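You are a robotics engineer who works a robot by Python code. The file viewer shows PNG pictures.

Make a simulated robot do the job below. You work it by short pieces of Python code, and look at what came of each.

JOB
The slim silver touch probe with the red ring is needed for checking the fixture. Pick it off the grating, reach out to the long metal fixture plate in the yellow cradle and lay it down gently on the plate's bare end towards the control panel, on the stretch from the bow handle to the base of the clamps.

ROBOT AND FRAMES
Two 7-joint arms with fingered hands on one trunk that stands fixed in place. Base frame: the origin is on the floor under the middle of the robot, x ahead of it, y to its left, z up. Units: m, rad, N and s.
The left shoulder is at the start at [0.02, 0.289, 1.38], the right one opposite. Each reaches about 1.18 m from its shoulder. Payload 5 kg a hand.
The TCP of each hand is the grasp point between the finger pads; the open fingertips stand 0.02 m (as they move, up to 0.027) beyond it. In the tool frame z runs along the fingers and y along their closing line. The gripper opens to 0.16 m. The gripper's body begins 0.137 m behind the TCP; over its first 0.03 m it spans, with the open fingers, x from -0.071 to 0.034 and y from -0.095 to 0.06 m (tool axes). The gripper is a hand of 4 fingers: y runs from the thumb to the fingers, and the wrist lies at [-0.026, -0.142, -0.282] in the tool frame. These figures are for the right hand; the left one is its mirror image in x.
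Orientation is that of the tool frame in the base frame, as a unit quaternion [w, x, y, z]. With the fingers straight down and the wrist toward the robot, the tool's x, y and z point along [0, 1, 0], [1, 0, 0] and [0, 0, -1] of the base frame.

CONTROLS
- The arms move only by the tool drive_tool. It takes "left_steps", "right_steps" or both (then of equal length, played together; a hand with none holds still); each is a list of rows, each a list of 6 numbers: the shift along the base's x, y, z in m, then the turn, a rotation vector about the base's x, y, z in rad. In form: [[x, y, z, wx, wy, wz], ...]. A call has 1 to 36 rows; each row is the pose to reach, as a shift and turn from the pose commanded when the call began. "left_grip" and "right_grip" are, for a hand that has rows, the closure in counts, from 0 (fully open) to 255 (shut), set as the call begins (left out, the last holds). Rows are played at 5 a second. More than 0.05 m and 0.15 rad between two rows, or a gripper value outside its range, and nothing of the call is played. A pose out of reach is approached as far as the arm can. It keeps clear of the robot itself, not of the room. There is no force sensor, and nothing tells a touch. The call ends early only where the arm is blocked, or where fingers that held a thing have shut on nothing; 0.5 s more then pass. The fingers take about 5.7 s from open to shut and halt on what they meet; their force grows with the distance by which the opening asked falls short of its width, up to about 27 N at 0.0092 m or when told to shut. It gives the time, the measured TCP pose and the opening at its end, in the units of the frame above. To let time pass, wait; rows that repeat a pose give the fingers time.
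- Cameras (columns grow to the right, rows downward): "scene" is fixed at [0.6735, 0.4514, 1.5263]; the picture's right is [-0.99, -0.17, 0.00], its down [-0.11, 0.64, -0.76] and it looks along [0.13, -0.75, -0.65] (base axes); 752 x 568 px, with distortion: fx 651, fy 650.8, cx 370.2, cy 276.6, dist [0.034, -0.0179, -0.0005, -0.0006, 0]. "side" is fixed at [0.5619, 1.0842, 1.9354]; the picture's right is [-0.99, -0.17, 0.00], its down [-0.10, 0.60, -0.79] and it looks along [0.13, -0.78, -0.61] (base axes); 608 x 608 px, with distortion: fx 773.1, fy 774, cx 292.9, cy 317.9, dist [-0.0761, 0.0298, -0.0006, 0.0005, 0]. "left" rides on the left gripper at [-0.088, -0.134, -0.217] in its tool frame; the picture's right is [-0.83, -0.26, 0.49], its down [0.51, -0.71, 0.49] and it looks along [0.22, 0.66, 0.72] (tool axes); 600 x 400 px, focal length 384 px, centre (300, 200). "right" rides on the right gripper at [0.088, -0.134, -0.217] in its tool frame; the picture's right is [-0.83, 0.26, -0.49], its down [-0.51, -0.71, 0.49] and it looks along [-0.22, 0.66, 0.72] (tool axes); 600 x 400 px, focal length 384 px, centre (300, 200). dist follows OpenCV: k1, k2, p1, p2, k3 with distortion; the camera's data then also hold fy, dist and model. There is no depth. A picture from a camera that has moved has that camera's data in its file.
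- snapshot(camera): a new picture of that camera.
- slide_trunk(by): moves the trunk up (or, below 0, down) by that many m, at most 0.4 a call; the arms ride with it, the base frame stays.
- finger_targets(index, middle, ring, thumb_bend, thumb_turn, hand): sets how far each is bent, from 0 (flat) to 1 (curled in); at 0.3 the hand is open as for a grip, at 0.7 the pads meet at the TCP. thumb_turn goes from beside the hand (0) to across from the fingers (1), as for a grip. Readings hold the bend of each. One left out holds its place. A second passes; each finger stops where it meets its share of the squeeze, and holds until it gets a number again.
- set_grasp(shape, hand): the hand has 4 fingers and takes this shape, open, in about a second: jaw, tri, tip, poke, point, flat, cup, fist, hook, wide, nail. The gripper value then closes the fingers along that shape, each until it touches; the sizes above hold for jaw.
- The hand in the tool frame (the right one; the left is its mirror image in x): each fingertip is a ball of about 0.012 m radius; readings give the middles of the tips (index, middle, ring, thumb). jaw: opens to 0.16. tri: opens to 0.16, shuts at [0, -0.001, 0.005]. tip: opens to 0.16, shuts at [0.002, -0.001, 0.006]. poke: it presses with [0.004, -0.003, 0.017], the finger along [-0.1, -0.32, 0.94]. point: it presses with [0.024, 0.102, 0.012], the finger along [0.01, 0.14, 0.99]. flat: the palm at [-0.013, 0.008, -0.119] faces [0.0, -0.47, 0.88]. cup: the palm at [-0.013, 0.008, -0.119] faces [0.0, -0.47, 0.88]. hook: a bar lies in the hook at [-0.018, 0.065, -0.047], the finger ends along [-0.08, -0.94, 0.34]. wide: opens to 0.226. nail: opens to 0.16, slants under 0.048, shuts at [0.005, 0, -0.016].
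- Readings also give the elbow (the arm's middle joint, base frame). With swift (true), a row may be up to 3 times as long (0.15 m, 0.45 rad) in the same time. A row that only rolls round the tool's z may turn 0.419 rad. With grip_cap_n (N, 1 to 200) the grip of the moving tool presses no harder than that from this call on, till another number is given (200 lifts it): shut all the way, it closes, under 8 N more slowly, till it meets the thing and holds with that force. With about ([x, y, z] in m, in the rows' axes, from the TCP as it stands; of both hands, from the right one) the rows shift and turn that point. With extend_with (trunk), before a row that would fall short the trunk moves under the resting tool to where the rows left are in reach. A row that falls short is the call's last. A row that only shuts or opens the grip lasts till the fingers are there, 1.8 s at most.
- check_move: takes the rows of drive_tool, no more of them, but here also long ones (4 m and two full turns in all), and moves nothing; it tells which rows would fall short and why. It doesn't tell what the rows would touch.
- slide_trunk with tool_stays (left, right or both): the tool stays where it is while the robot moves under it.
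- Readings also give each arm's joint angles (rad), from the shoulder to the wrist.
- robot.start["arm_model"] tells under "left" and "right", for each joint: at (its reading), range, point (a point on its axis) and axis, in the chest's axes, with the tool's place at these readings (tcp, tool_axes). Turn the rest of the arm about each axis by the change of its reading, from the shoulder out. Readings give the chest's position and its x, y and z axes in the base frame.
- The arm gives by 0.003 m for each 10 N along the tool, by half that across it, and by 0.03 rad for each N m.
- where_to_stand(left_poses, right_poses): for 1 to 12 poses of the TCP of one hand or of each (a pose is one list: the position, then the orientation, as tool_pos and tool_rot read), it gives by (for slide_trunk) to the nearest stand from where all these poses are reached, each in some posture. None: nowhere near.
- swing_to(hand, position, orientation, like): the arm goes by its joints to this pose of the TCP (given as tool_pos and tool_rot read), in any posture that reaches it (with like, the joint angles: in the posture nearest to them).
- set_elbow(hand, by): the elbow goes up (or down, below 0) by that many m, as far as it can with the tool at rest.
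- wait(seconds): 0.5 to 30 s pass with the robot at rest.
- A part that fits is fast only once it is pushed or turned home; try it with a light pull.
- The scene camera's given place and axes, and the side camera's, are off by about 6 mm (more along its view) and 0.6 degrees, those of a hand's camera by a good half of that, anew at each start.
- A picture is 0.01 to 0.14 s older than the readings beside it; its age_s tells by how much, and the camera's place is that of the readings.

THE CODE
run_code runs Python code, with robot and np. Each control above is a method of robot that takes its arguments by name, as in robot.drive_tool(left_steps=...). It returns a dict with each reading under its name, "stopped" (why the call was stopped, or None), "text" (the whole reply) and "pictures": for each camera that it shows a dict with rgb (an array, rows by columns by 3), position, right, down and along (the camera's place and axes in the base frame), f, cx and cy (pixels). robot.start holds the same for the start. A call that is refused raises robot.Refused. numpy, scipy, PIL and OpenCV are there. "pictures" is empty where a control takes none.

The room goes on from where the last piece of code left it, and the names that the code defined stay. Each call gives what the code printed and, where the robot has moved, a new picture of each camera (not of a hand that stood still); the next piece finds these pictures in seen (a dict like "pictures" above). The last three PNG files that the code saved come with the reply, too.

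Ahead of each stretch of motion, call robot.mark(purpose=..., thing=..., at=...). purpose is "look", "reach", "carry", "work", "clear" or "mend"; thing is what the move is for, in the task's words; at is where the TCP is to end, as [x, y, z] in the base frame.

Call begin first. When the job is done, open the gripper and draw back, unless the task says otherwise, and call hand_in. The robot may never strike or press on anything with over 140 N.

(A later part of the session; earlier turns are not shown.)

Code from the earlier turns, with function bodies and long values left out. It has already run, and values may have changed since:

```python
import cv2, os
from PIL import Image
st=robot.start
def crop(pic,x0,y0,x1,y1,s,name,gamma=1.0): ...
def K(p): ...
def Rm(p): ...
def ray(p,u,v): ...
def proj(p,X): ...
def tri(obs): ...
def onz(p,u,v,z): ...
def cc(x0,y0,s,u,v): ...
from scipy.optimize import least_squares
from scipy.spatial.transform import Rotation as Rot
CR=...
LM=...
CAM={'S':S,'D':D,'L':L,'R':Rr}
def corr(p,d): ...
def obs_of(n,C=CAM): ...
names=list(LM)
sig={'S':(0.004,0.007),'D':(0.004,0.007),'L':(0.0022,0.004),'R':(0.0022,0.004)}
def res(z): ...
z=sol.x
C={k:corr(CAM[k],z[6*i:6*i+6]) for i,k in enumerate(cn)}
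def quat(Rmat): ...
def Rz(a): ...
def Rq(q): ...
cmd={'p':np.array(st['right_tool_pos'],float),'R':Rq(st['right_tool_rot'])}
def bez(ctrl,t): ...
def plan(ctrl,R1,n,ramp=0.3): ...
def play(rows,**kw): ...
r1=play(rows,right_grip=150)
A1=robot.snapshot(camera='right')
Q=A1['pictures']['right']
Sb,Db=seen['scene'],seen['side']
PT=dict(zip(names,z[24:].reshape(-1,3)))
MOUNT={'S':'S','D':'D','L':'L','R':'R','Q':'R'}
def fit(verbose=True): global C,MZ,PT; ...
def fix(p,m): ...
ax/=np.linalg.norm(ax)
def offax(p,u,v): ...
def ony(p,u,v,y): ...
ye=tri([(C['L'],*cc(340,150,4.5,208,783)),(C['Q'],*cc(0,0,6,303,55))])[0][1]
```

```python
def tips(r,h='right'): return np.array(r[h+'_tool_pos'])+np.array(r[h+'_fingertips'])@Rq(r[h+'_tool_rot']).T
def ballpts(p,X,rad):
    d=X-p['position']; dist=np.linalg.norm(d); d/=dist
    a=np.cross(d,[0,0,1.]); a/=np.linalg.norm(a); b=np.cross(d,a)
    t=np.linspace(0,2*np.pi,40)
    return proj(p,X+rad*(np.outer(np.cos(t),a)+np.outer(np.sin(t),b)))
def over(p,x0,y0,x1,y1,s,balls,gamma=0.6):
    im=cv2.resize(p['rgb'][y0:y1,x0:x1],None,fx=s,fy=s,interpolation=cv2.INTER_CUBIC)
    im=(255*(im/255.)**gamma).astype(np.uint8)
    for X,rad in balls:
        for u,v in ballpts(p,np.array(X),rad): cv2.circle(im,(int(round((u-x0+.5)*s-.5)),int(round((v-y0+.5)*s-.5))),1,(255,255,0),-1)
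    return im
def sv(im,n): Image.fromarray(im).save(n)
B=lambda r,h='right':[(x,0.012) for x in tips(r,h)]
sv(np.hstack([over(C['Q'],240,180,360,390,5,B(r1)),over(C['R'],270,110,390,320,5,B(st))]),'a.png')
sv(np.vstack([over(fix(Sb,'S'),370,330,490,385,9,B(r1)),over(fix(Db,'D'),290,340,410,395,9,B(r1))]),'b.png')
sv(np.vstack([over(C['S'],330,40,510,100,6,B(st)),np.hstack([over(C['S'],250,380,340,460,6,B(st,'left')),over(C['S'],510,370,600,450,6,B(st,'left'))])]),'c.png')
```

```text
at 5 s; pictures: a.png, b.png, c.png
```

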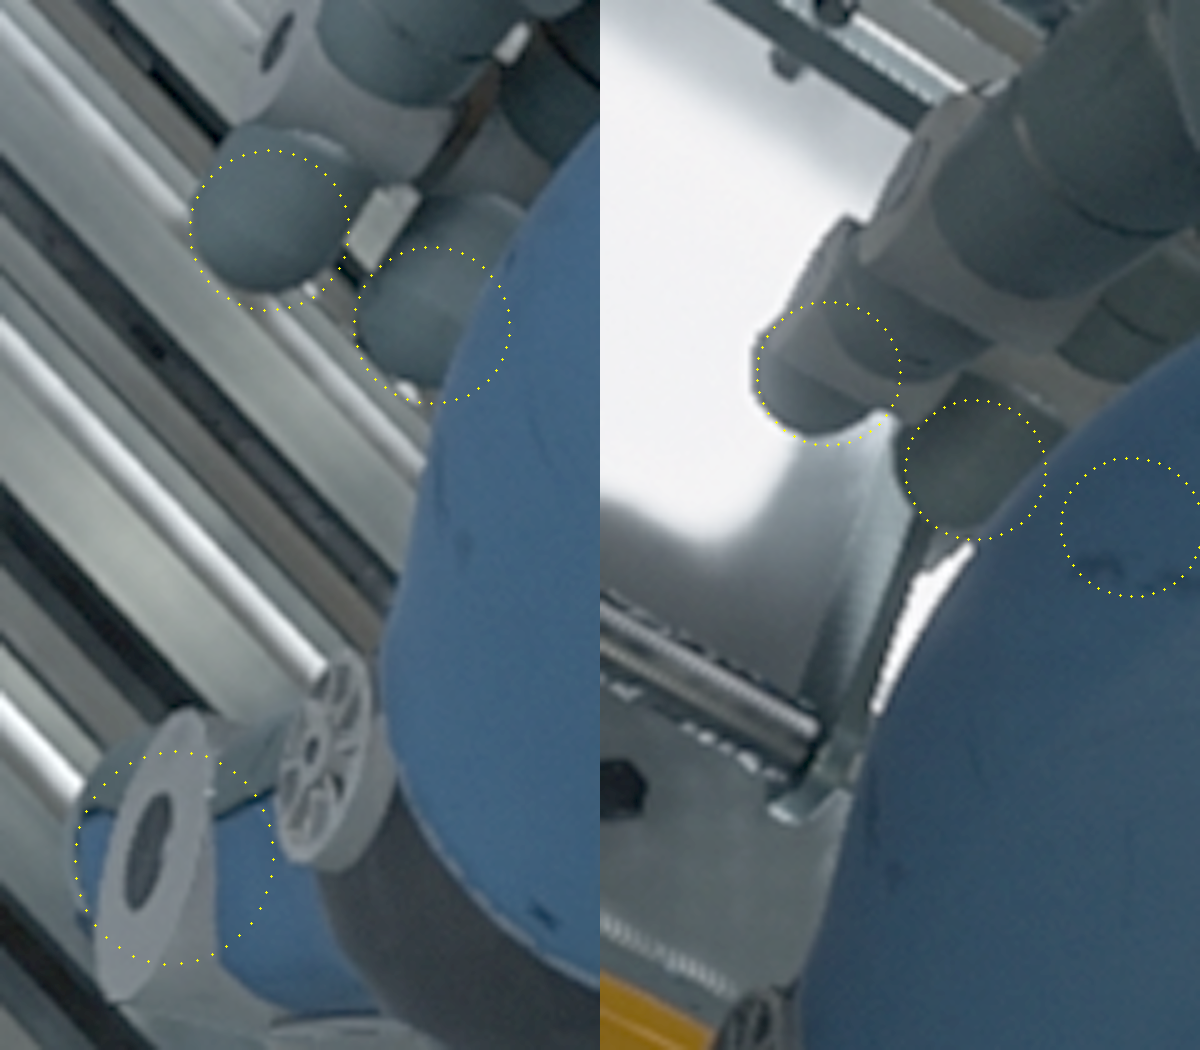

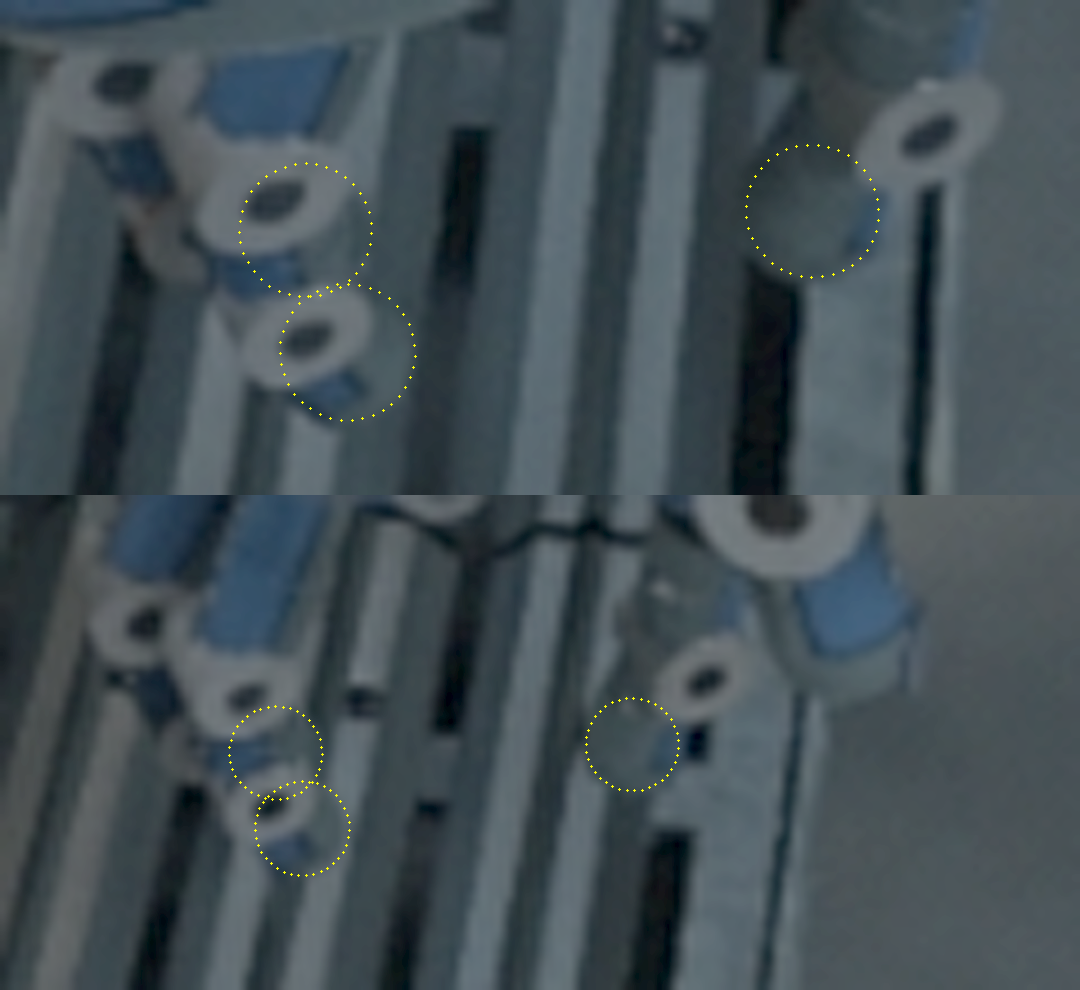

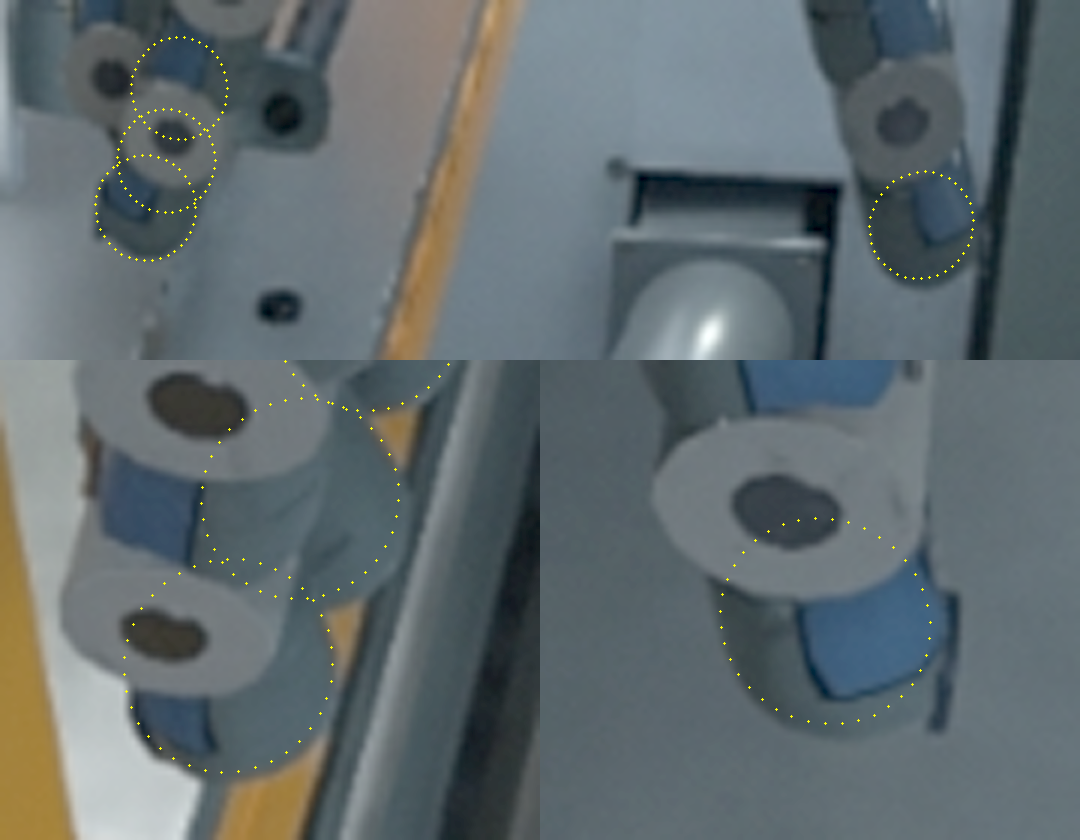

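```python
KN=[('Q',tips(r1)[0],cc(240,180,5,270,213)),('Q',tips(r1)[1],cc(240,180,5,434,308)),('Q',tips(r1)[3],cc(240,180,5,175,840)),('R',tips(st)[0],cc(270,110,5,223,361)),
('S',tips(st)[3],cc(330,40,6,921,228)),('S',tips(st)[0],cc(330,40,6,147,208)),('S',tips(r1)[3],cc(370,330,9,812,213)),('S',tips(r1)[0],cc(370,330,9,348,352)),
('S',tips(st,'left')[2],cc(250,380,6,230,312)),('S',tips(st,'left')[3],cc(510,370,6,290,268))]
def fit(show=None):
    global C,PT,MZ
    names=list(LM); cn=list(CAM); mn=['S','D','L','R']; nv=len(cn)
    X0=np.array([tri(obs_of(n,CAM))[0] for n in names])
    def cams(z):
        out={}
        for j,k in enumerate(cn):
            m=z[6*mn.index(MOUNT[k]):][:6]; W=Rm(CAM[k]).T
            out[k]=corr(CAM[k],np.r_[W@m[:3],W@m[3:]]+z[24+6*j:30+6*j])
        return out
    def res(z):
        Cc=cams(z); X=z[24+6*nv:].reshape(-1,3); r=[]
        for i,k in enumerate(mn): r+=list(z[6*i:6*i+3]/sig[k][0]/np.array([1,1,2]))+list(z[6*i+3:6*i+6]/sig[k][1])
        for j,k in enumerate(cn):
            s=(1e-5,1e-5) if MOUNT[k] in 'SD' else (0.0007,0.0015)
            r+=list(z[24+6*j:27+6*j]/s[0])+list(z[27+6*j:30+6*j]/s[1])
        for n,x in zip(names,X):
            for p,u,v in obs_of(n,Cc): r+=list((proj(p,x)[0]-[u,v])/0.5)
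        for k,x,uv in KN:
            s=np.hypot(0.7,0.001*Cc[k]['f']/np.linalg.norm(x-Cc[k]['position'])); r+=list((proj(Cc[k],x)[0]-uv)/s)
        return np.array(r)
    sol=least_squares(res,np.r_[np.zeros(24+6*nv),X0.ravel()],loss='soft_l1',f_scale=2,x_scale='jac')
    z=sol.x; C=cams(z); PT=dict(zip(names,z[24+6*nv:].reshape(-1,3))); MZ=dict(zip(mn,z[:24].reshape(4,6)))
    sd=np.sqrt(np.diag(np.linalg.inv(sol.jac.T@sol.jac)))[24+6*nv:].reshape(-1,3)
    print(z[:24+6*nv].reshape(-1,6))
    for n,s in zip(names,sd):
        if show is None or n in show: print(n,PT[n],s,np.round([proj(p,PT[n])[0]-[u,v] for p,u,v in obs_of(n,C)],1).tolist())
    print([np.round(proj(C[k],x)[0]-uv,1).tolist() for k,x,uv in KN])
fit(['tip','ring','end','h1','h2','h3','g4','mark','pc_top','cb_near_bot','ringhole'])
print(r1['right_tool_pos'],r1['right_tool_rot'], Rot.from_matrix(Rq(r1['right_tool_rot'])@cmd['R'].T).as_rotvec())
print(robot.check_move(right_steps=[[0,0,0,0,0,0]])['text']); print(tips(r1))
```

```text
[[ 0.0029 -0.0014 -0.0139 -0.0035  0.0061  0.0056]
 [-0.0013  0.0017  0.0002 -0.0001 -0.     -0.0037]
 [ 0.0003 -0.0003  0.0013 -0.0022 -0.0019  0.0059]
 [ 0.0015  0.0022  0.0035 -0.0026  0.0044 -0.0032]
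 [-0.      0.      0.      0.      0.     -0.    ]
 [ 0.      0.     -0.     -0.      0.      0.    ]
 [ 0.     -0.     -0.      0.0007  0.0003 -0.0002]
 [ 0.0001 -0.0002  0.0001 -0.0007  0.0002  0.0004]
 [-0.0001 -0.0001 -0.0002 -0.     -0.0001 -0.0005]]
cb_near_bot [ 0.8875 -0.2195  0.9641] [0.0009 0.0009 0.0011] [[0.4, -0.4], [-0.5, 0.5], [-0.3, -0.2], [-0.1, 0.3]]
pc_top [0.8195 0.0973 0.9609] [0.0009 0.0011 0.0016] [[-0.2, 0.2], [0.1, -0.4], [0.1, 0.1]]
ringhole [1.076  0.0785 0.9629] [0.0017 0.0013 0.002 ] [[0.1, 0.1], [-0.0, -0.2]]
g4 [ 0.8847 -0.5431  0.5273] [0.0017 0.002  0.0025] [[-0.2, -0.3], [-0.0, 0.1], [-0.1, 0.0]]
h1 [0.6653 0.1501 0.5235] [0.0014 0.0017 0.0031] [[-0.0, -0.0], [0.0, 0.0]]
h2 [0.7394 0.1498 0.5236] [0.0014 0.0015 0.002 ] [[-0.3, -0.2], [-0.1, -0.3], [-0.3, 0.2]]
tip [ 0.7271 -0.2707  0.5269] [0.0011 0.001  0.0021] [[0.1, 0.4], [-0.2, -0.5], [0.0, 0.1], [0.0, -0.0]]
ring [ 0.7109 -0.2328  0.5343] [0.0011 0.001  0.002 ] [[0.4, 0.1], [0.7, 0.6], [0.2, 0.0], [0.4, -0.3]]
end [ 0.6746 -0.1373  0.5393] [0.0011 0.001  0.0018] [[-0.5, -0.4], [0.4, 0.3], [-0.2, 0.0]]
h3 [0.811  0.1505 0.5248] [0.0018 0.002  0.0029] [[0.0, 0.1], [0.1, -0.0]]
mark [ 0.7473 -0.1902  0.5283] [0.0012 0.001  0.0021] [[-0.0, -0.0], [-0.0, 0.0]]
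[[-0.4, 0.6], [-0.6, 0.6], [-0.3, 0.1], [-0.0, 0.4], [0.1, -0.6], [-0.4, -0.2], [-0.2, -0.1], [-0.3, 0.1], [-0.2, -0.2], [-0.4, -0.3]]
[0.6827, -0.2668, 0.7524] [0.0, 0.567, 0.824, 0.002] [ 0.0033 -0.0023 -0.0024]
every row is in reach
right fingertips at the last pose, as now bent (base frame): [[0.721, -0.238, 0.745], [0.731, -0.266, 0.745], [0.689, -0.313, 0.837], [0.64, -0.285, 0.746]]
[[ 0.7192 -0.2367  0.7468]
 [ 0.7301 -0.2646  0.7467]
 [ 0.6881 -0.3123  0.8385]
 [ 0.6394 -0.2835  0.7471]]
at 5 s; pictures: scene, side
```

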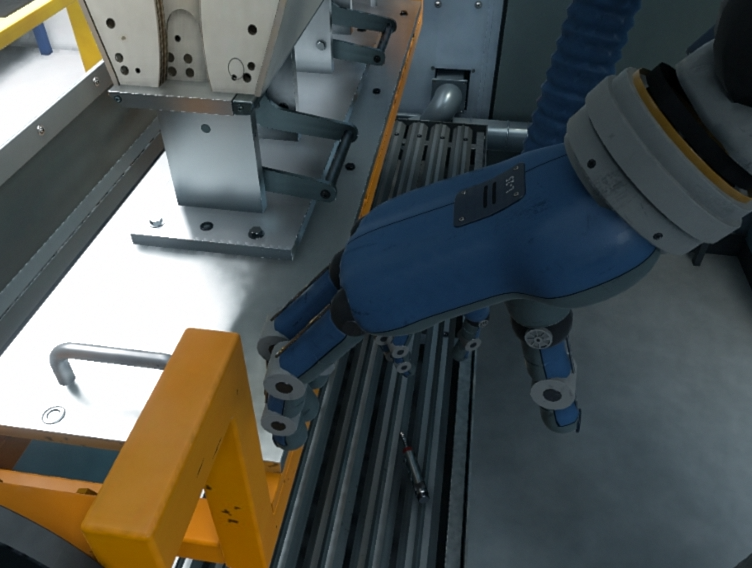

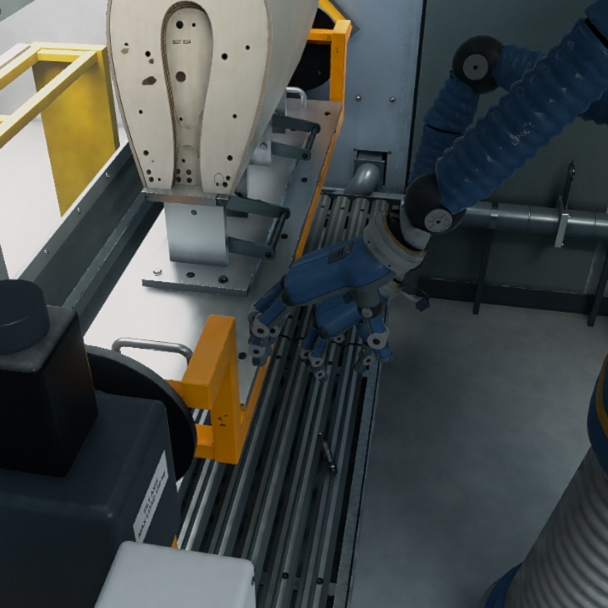

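```python
ax=PT['end']-PT['tip']; ax/=np.linalg.norm(ax)
prof=[]
for c in (0.6755,0.7487):
    pp=np.array([(-0.031,0.511),(-0.0175,0.5245),(-0.0065,0.5245),(0,0.5305),(0.0065,0.5245),(0.0175,0.5245),(0.031,0.511)])
    xs=np.linspace(-0.031,0.031,249); prof.append(np.c_[xs+c,np.interp(xs,pp[:,0],pp[:,1])])
prof=np.vstack(prof)
def clr(X): return np.min(np.hypot(prof[:,0]-X[0],prof[:,1]-X[2]))
print('axis clearance',[(s,round(clr(PT['tip']+ax*s),4)) for s in (0,0.04,0.07,0.09,0.11,0.118,0.13,0.14)])
def gpose(s,roll,depth):
    y=np.cross([0,0,-1.],ax); y/=np.linalg.norm(y); zz=np.cross(ax,y)
    Rr_=Rot.from_rotvec(ax*roll).as_matrix()@np.c_[ax,y,zz]
    G=PT['tip']+ax*s
    return G-Rr_@np.array([0,0,0.0055+depth]),Rr_
for roll in (0,0.08,0.12,0.16,0.2):
  for depth in (0.003,0.005,0.007):
    p,Rr_=gpose(0.090,roll,depth)
    out=[]
    for w in (0.036,0.028,0.02):
        T=np.array([[0.015,w/2+0.012,0.0058],[-0.015,w/2+0.012,0.0058],[0,-w/2-0.0137,0.0051]])@Rr_.T+p
        out.append([round(1000*(clr(x)-r_),1) for x,r_ in zip(T,(0.012,0.012,0.013))])
    print(roll,depth,p,np.array(out).tolist())
```

```text
axis clearance [(0, np.float64(0.0046)), (0.04, np.float64(0.0173)), (0.07, np.float64(0.012)), (0.09, np.float64(0.0102)), (0.11, np.float64(0.0119)), (0.118, np.float64(0.0106)), (0.13, np.float64(0.0087)), (0.14, np.float64(0.0085))]
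0 0.003 [ 0.6945 -0.1879  0.5431] [[8.2, 0.0, -0.3], [10.8, 1.6, -2.8], [9.6, 3.9, -4.8]]
0 0.005 [ 0.6946 -0.1881  0.5451] [[9.6, 1.9, 1.2], [12.2, 3.3, -1.3], [11.0, 5.3, -3.0]]
0 0.007 [ 0.6947 -0.1883  0.5471] [[11.1, 3.9, 2.6], [13.5, 5.0, 0.4], [12.5, 6.9, -1.1]]
0.08 0.003 [ 0.6952 -0.1877  0.5431] [[6.4, -2.2, 1.3], [9.3, -0.2, -1.3], [8.4, 2.6, -3.2]]
0.08 0.005 [ 0.6954 -0.1878  0.5451] [[7.7, -0.4, 2.6], [10.5, 1.4, 0.3], [9.9, 3.8, -1.3]]
0.08 0.007 [ 0.6956 -0.1879  0.5471] [[9.0, 1.5, 4.1], [11.8, 3.0, 2.0], [11.5, 5.2, 0.6]]
0.12 0.003 [ 0.6955 -0.1876  0.543 ] [[5.6, -3.3, 2.0], [8.6, -1.0, -0.5], [7.7, 1.9, -2.4]]
0.12 0.005 [ 0.6958 -0.1876  0.545 ] [[6.8, -1.6, 3.4], [9.8, 0.5, 1.1], [9.3, 3.1, -0.5]]
0.12 0.007 [ 0.6961 -0.1877  0.547 ] [[8.0, 0.2, 4.9], [11.0, 2.0, 2.8], [10.9, 4.4, 1.4]]
0.16 0.003 [ 0.6958 -0.1874  0.543 ] [[4.9, -4.4, 2.8], [7.9, -1.7, 0.3], [7.1, 1.4, -1.5]]
0.16 0.005 [ 0.6962 -0.1875  0.545 ] [[6.0, -2.7, 4.2], [9.0, -0.4, 1.9], [8.7, 2.5, 0.4]]
0.16 0.007 [ 0.6965 -0.1875  0.5469] [[7.1, -1.0, 5.7], [10.2, 1.0, 3.7], [10.4, 3.7, 2.3]]
0.2 0.003 [ 0.6961 -0.1873  0.5429] [[4.1, -5.3, 3.5], [7.2, -2.3, 1.1], [6.4, 0.8, -0.7]]
0.2 0.005 [ 0.6965 -0.1873  0.5449] [[5.2, -3.8, 5.0], [8.3, -1.2, 2.8], [8.1, 1.9, 1.2]]
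0.2 0.007 [ 0.697  -0.1873  0.5468] [[6.3, -2.1, 6.5], [9.4, 0.1, 4.5], [9.8, 2.9, 3.1]]
at 5 s; pictures: none, as the robot has not moved
```

```python
cmd['p']=np.array(r1['right_tool_pos'])+[0.0005,-0.0006,-0.0007]; cmd['R']=Rq(r1['right_tool_rot'])
pg,Rg=gpose(0.090,0.14,0.0055)
ph=pg-Rg[:,2]*0.035-Rg[:,1]*0.001
rows=plan([ph+[0,-0.005,0.08],ph],Rg,11)
print(pg,ph); print(robot.check_move(right_steps=rows)['text'])
robot.mark(purpose='reach',thing='touch probe',at=[float(x) for x in pg])
r2=play(rows,right_grip=199)
Q2=robot.snapshot(camera='right')['pictures']['right']; S2=robot.snapshot(camera='scene')['pictures']['scene']
PB=lambda:[(PT['tip'],0.004),(PT['tip']+ax*0.041,0.01),(PT['tip']+ax*0.09,0.0103),(PT['end'],0.009)]
sv(over(fix(Q2,'R'),170,200,370,370,6,B(r2)+PB()),'a.png')
sv(over(fix(S2,'S'),360,400,470,520,9,B(r2)+PB()),'b.png')
```

```text
[ 0.696  -0.1876  0.5455] [ 0.7008 -0.1889  0.5802]
every row is in reach
right fingertips at the last pose, as now bent (base frame): [[0.736, -0.159, 0.569], [0.747, -0.186, 0.566], [0.721, -0.237, 0.662], [0.658, -0.207, 0.581]]
time: 8.1
left_tool_pos: [0.6741, 0.1504, 1.1597]
left_tool_rot: [-0.002, 0.708, 0.706, 0.0]
left_gripper_width: 0.1594
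left_shape: jaw
left_bend: [0.3, 0.3, 0.3, 0.3, 0.97]
left_fingertips: [[-0.0111, 0.0905, 0.0047], [0.0184, 0.0922, 0.0053], [0.0473, 0.0932, 0.0002], [0.0003, -0.093, 0.0033]]
left_joint angles: [2.683, -0.222, 0.106, 2.016, 0.403, -0.002, -0.159]
left_elbow: [0.2455, 0.1879, 1.7575]
right_tool_pos: [0.7038, -0.1908, 0.5795]
right_tool_rot: [-0.074, 0.556, 0.827, -0.037]
right_gripper_width: 0.0351
right_shape: tri
right_bend: [0.61, 0.62, 0.95, 0.61, 1.0]
right_fingertips: [[0.0153, 0.03, 0.0058], [-0.0151, 0.0289, 0.0052], [-0.0437, -0.0113, -0.0877], [-0.0014, -0.0313, 0.004]]
right_joint angles: [1.332, 0.192, 0.41, 1.038, -0.476, 0.072, -0.229]
right_elbow: [0.4469, -0.3601, 1.2454]
right joints allow a turn about the tool's z of: [0.698, -0.698]
trunk travel left (down, up): [-0.381, 0.309]
chest position: [0.0106, -0.0027, 1.3791]
chest axes: [[1.0, 0.0, -0.008], [0.0, 1.0, 0.001], [0.008, -0.001, 1.0]]
stopped None cmd [ 0.7008 -0.1889  0.5802]
at 8 s; pictures: scene, right, side, a.png, b.png
```

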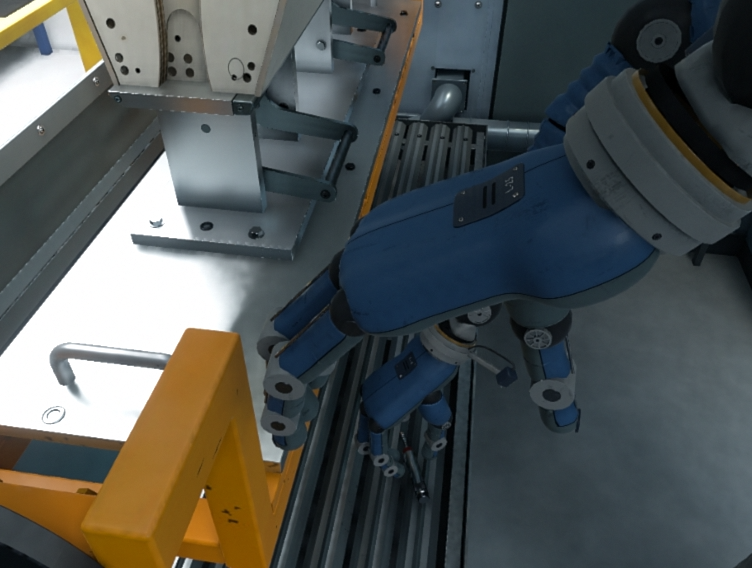

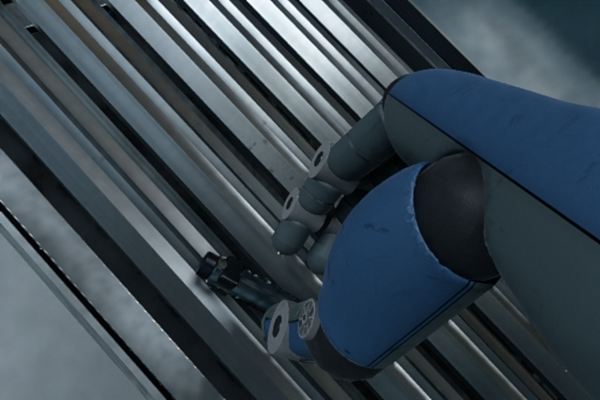

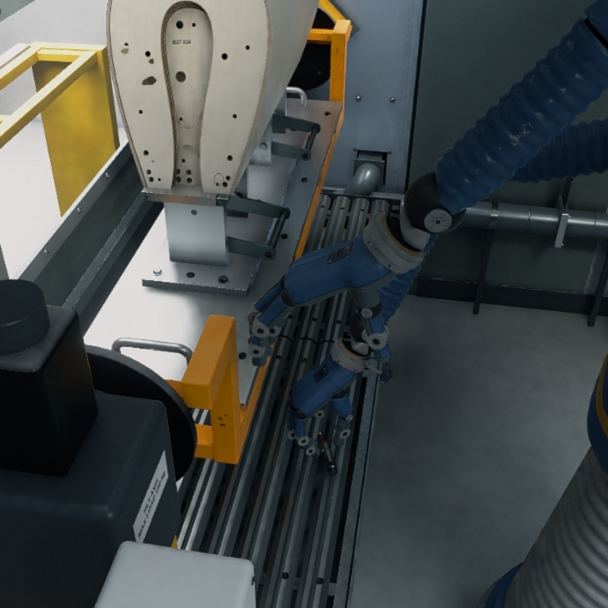

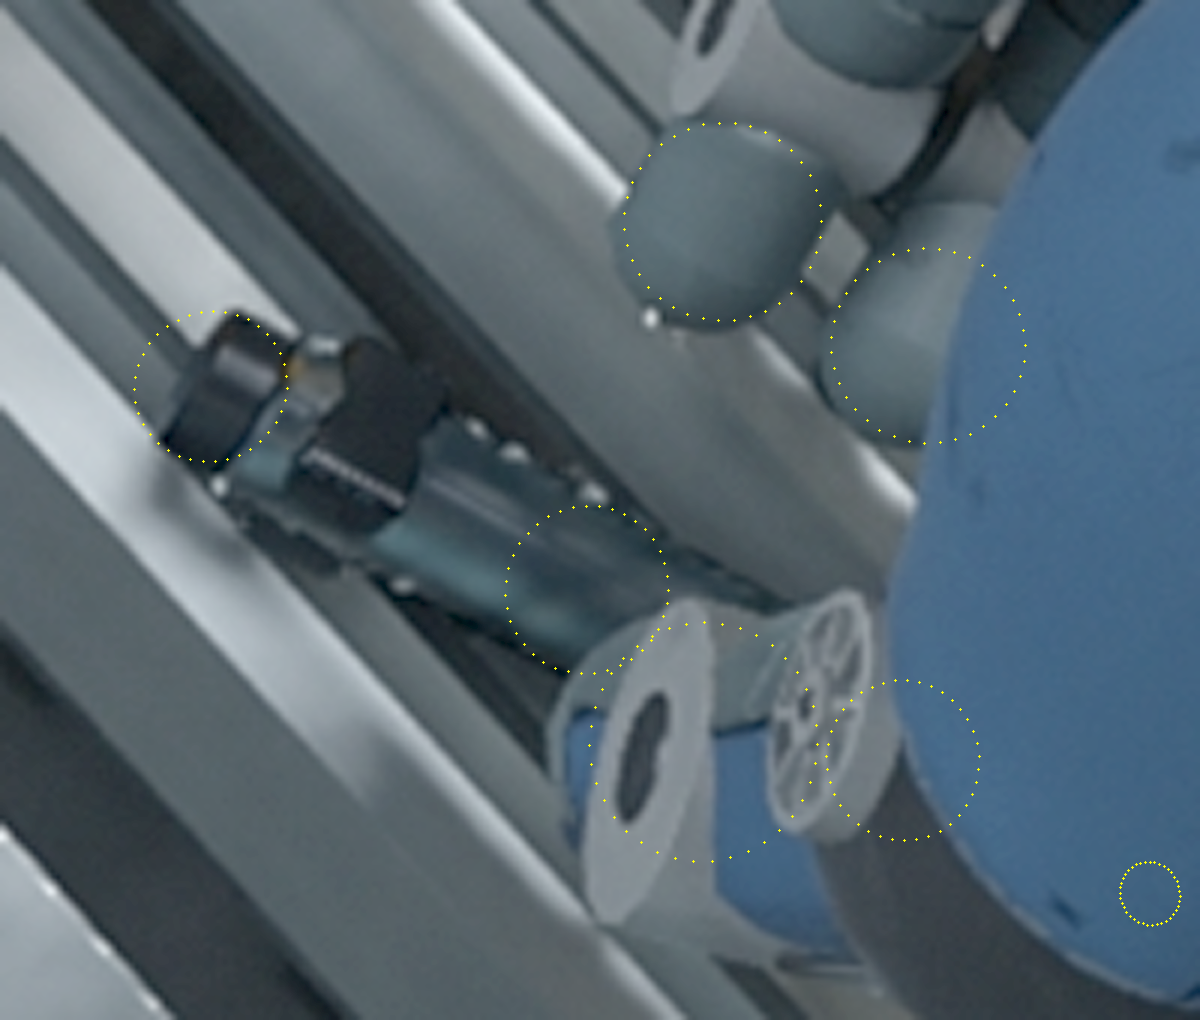

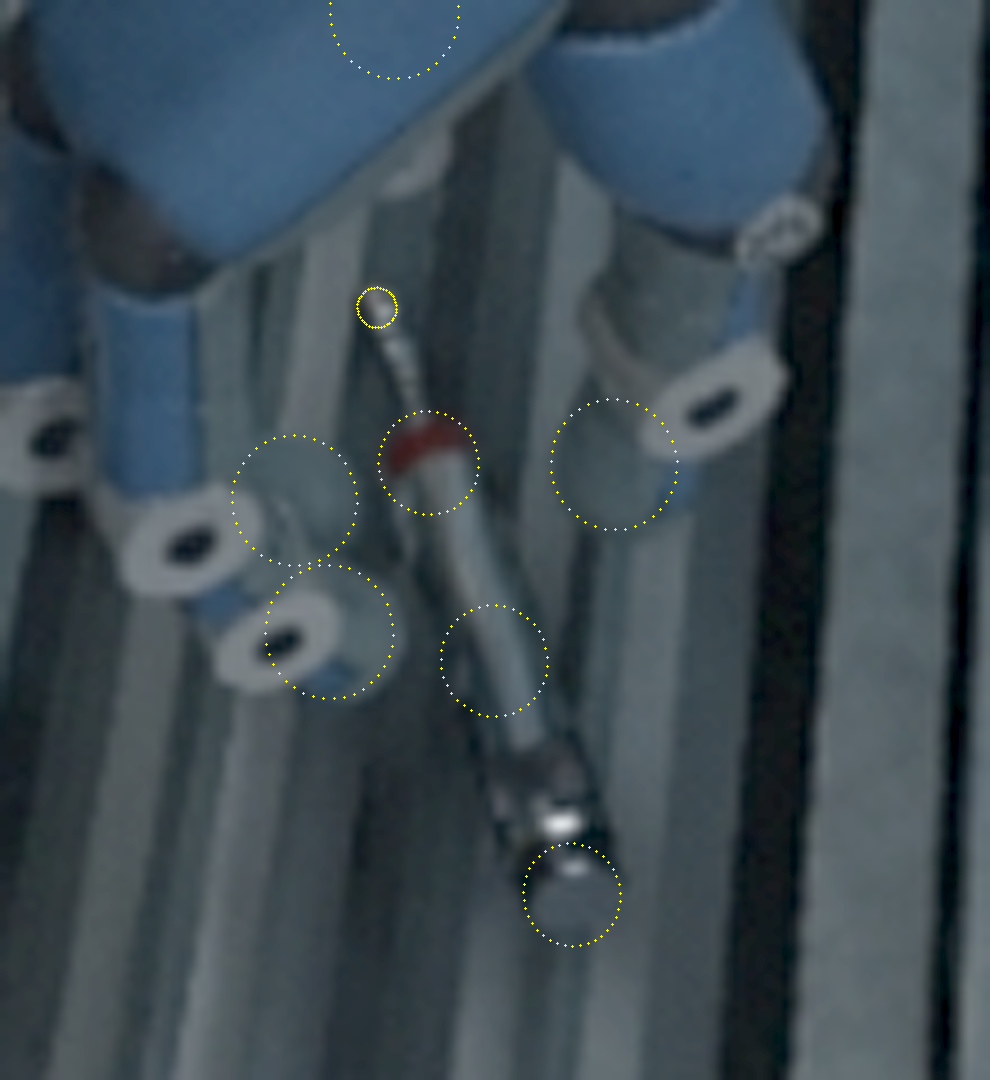

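```python
cmd['p']=np.array([0.7025,-0.190,0.5798])
rows=plan([pg+[-0.0004,0,0]],Rg,5)
r3=play(rows)
print(tips(r3),[clr(x) for x in tips(r3)])
if r3['stopped'] is None:
    r4=play([[0,0,0,0,0,0]],right_grip=255,grip_cap_n=12)
    print(tips(r4),[clr(x) for x in tips(r4)])
    Q4=robot.snapshot(camera='right')['pictures']['right']; S4=robot.snapshot(camera='scene')['pictures']['scene']
    sv(over(fix(Q4,'R'),180,190,380,360,6,B(r4)+PB()),'a.png')
    sv(over(fix(S4,'S'),360,410,470,530,9,B(r4)+PB()),'b.png')
```

```text
time: 9.4
left_tool_pos: [0.6738, 0.1507, 1.1599]
left_tool_rot: [-0.002, 0.707, 0.707, 0.0]
left_gripper_width: 0.1594
left_shape: jaw
left_bend: [0.3, 0.3, 0.3, 0.3, 0.97]
left_fingertips: [[-0.0111, 0.0905, 0.0047], [0.0184, 0.0922, 0.0053], [0.0473, 0.0932, 0.0002], [0.0003, -0.093, 0.0033]]
left_joint angles: [2.681, -0.222, 0.106, 2.016, 0.403, -0.002, -0.159]
left_elbow: [0.2454, 0.1905, 1.7539]
right_tool_pos: [0.697, -0.1869, 0.5453]
right_tool_rot: [-0.073, 0.557, 0.827, -0.036]
right_gripper_width: 0.0351
right_shape: tri
right_bend: [0.61, 0.62, 0.95, 0.61, 1.0]
right_fingertips: [[0.0153, 0.03, 0.0058], [-0.0151, 0.0278, 0.005], [-0.0437, -0.0113, -0.0877], [-0.0014, -0.0313, 0.004]]
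right_joint angles: [1.243, 0.188, 0.459, 0.942, -0.503, 0.061, -0.246]
right_elbow: [0.431, -0.3556, 1.208]
right joints allow a turn about the tool's z of: [0.698, -0.524]
trunk travel left (down, up): [-0.381, 0.309]
chest position: [0.0105, -0.0017, 1.3781]
chest axes: [[1.0, 0.0001, -0.0074], [0.0, 1.0, 0.0008], [0.0074, -0.0008, 1.0]]
stopped None cmd [ 0.6956 -0.1876  0.5455]
[[ 0.7179 -0.1613  0.5366]
 [ 0.7272 -0.1903  0.5352]
 [ 0.7169 -0.2335  0.6299]
 [ 0.6682 -0.1999  0.5456]] [np.float64(0.017969485797337103), np.float64(0.01145104342990505), np.float64(0.1043730042797972), np.float64(0.01680201770062719)]
time: 11.2
left_tool_pos: [0.6742, 0.1506, 1.1597]
left_tool_rot: [-0.002, 0.708, 0.706, 0.0]
left_gripper_width: 0.1594
left_shape: jaw
left_bend: [0.3, 0.3, 0.3, 0.3, 0.97]
left_fingertips: [[-0.0111, 0.0905, 0.0047], [0.0184, 0.0922, 0.0053], [0.0473, 0.0932, 0.0002], [0.0003, -0.093, 0.0033]]
left_joint angles: [2.681, -0.222, 0.106, 2.016, 0.403, -0.002, -0.159]
left_elbow: [0.2451, 0.1874, 1.7542]
right_tool_pos: [0.6957, -0.1881, 0.5447]
right_tool_rot: [-0.074, 0.556, 0.827, -0.036]
right_gripper_width: 0.0185
right_shape: tri
right_bend: [0.66, 0.67, 1.0, 0.65, 1.0]
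right_fingertips: [[0.015, 0.0195, 0.0054], [-0.0162, 0.0188, 0.0065], [-0.0436, -0.01, -0.0987], [-0.0002, -0.023, 0.0043]]
right_joint angles: [1.239, 0.187, 0.461, 0.937, -0.504, 0.054, -0.248]
right_elbow: [0.428, -0.3587, 1.2065]
right joints allow a turn about the tool's z of: [0.698, -0.524]
trunk travel left (down, up): [-0.381, 0.309]
chest position: [0.011, -0.002, 1.378]
chest axes: [[1.0, 0.0, -0.0078], [0.0, 1.0, 0.0009], [0.0078, -0.0009, 1.0]]
stopped None cmd [ 0.6956 -0.1876  0.5455]
[[ 0.7071 -0.1667  0.5378]
 [ 0.7178 -0.1958  0.5343]
 [ 0.7188 -0.2345  0.6399]
 [ 0.674  -0.1969  0.5437]] [np.float64(0.019401654379512467), np.float64(0.016366871722181372), np.float64(0.1134155166532322), np.float64(0.013284543988208901)]
at 11 s; pictures: scene, right, side, a.png, b.png
```

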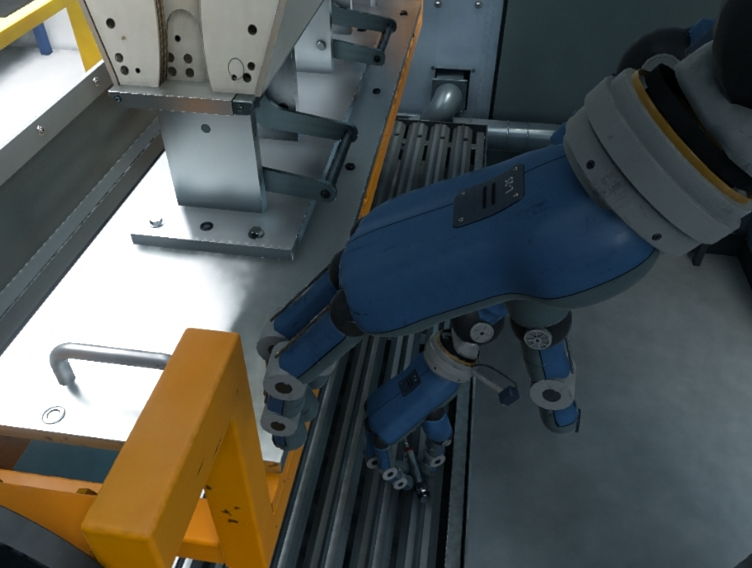

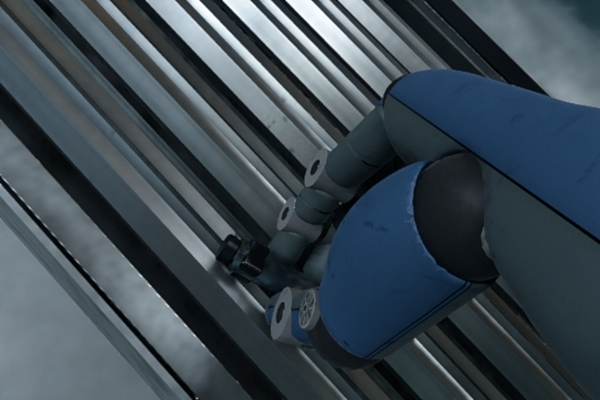

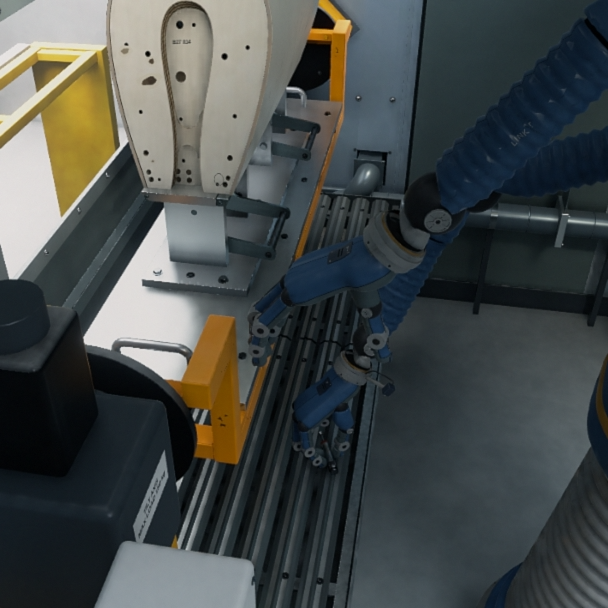

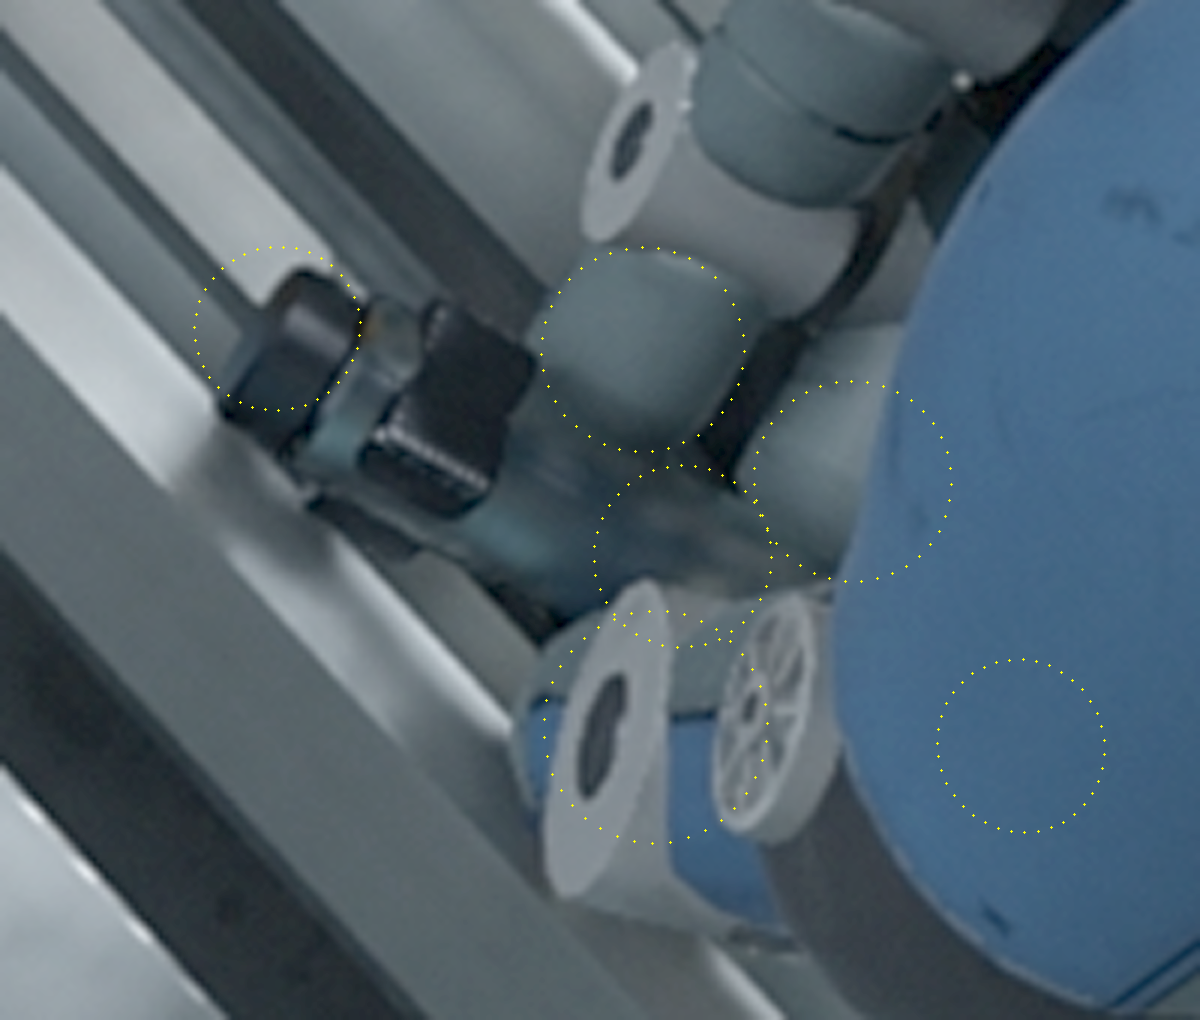

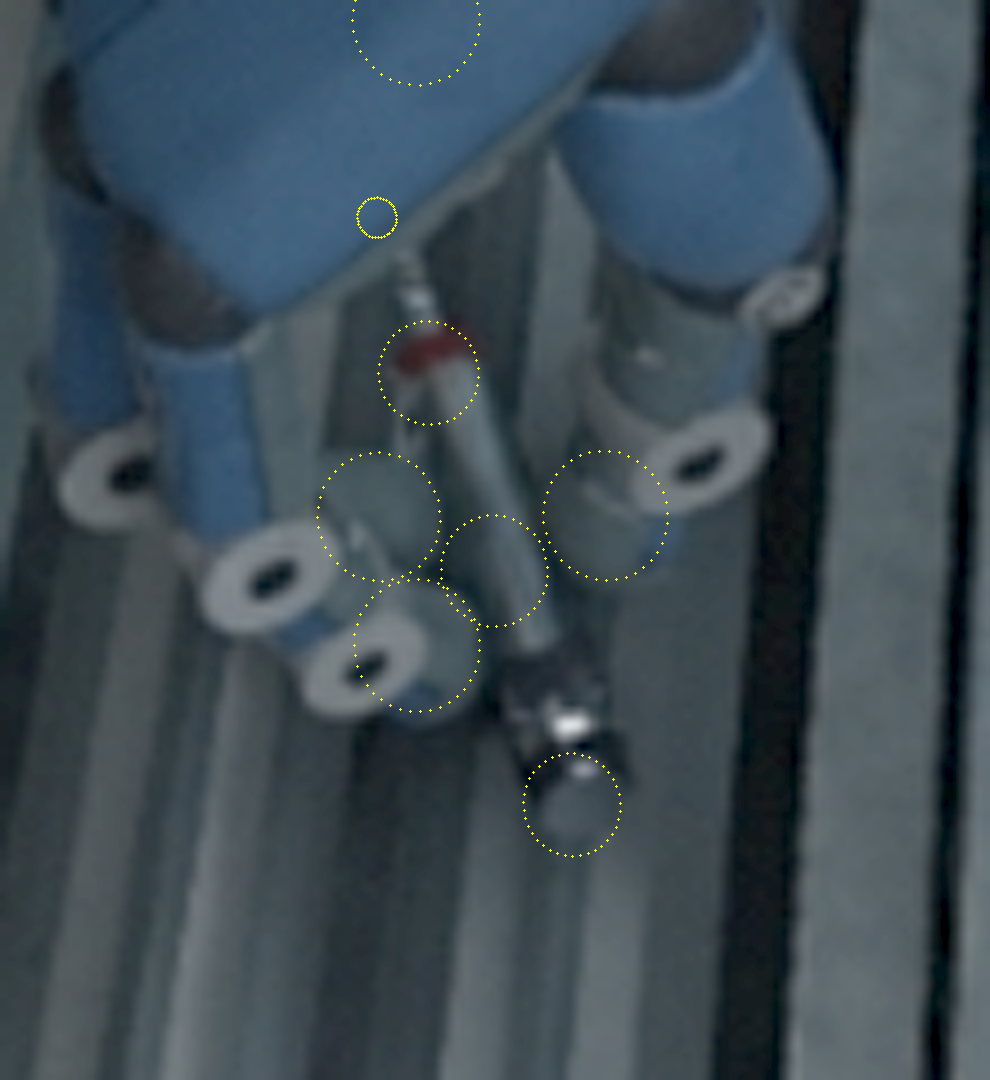

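```python
robot.mark(purpose='carry',thing='touch probe',at=[0.95,-0.08,0.987])
rows=[[-0.002*h/0.04,0,h,0,0,0] for h in (0.003,0.009,0.017,0.026,0.035,0.044,0.05)]
r5=play(rows)
Q5=robot.snapshot(camera='right')['pictures']['right']; S5=robot.snapshot(camera='scene')['pictures']['scene']; D5=robot.snapshot(camera='side')['pictures']['side']
sv(over(fix(Q5,'R'),180,190,380,360,6,B(r5)),'a.png')
sv(over(fix(S5,'S'),360,390,470,510,9,B(r5)),'b.png')
```

```text
time: 13.1
left_tool_pos: [0.6743, 0.1506, 1.1595]
left_tool_rot: [-0.002, 0.707, 0.707, 0.0]
left_gripper_width: 0.1594
left_shape: jaw
left_bend: [0.3, 0.3, 0.3, 0.3, 0.97]
left_fingertips: [[-0.0111, 0.0905, 0.0047], [0.0184, 0.0922, 0.0053], [0.0473, 0.0932, 0.0002], [0.0003, -0.093, 0.0033]]
left_joint angles: [2.683, -0.222, 0.106, 2.016, 0.403, -0.002, -0.157]
left_elbow: [0.2451, 0.1874, 1.7542]
right_tool_pos: [0.6914, -0.1876, 0.5941]
right_tool_rot: [-0.074, 0.557, 0.826, -0.035]
right_gripper_width: 0.0179
right_shape: tri
right_bend: [0.66, 0.67, 1.0, 0.65, 1.0]
right_fingertips: [[0.015, 0.0195, 0.0054], [-0.0162, 0.0188, 0.0065], [-0.0445, -0.0074, -0.1023], [-0.0002, -0.023, 0.0043]]
right_joint angles: [1.391, 0.178, 0.351, 1.134, -0.433, 0.129, -0.213]
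right_elbow: [0.4508, -0.3552, 1.2687]
right joints allow a turn about the tool's z of: [0.698, -0.698]
trunk travel left (down, up): [-0.381, 0.309]
chest position: [0.0108, -0.0009, 1.3778]
chest axes: [[1.0, 0.0, -0.0081], [0.0, 1.0, 0.0009], [0.0081, -0.0009, 1.0]]
stopped None cmd [ 0.6931 -0.1876  0.5955]
at 13 s; pictures: scene, right, side, a.png, b.png
```

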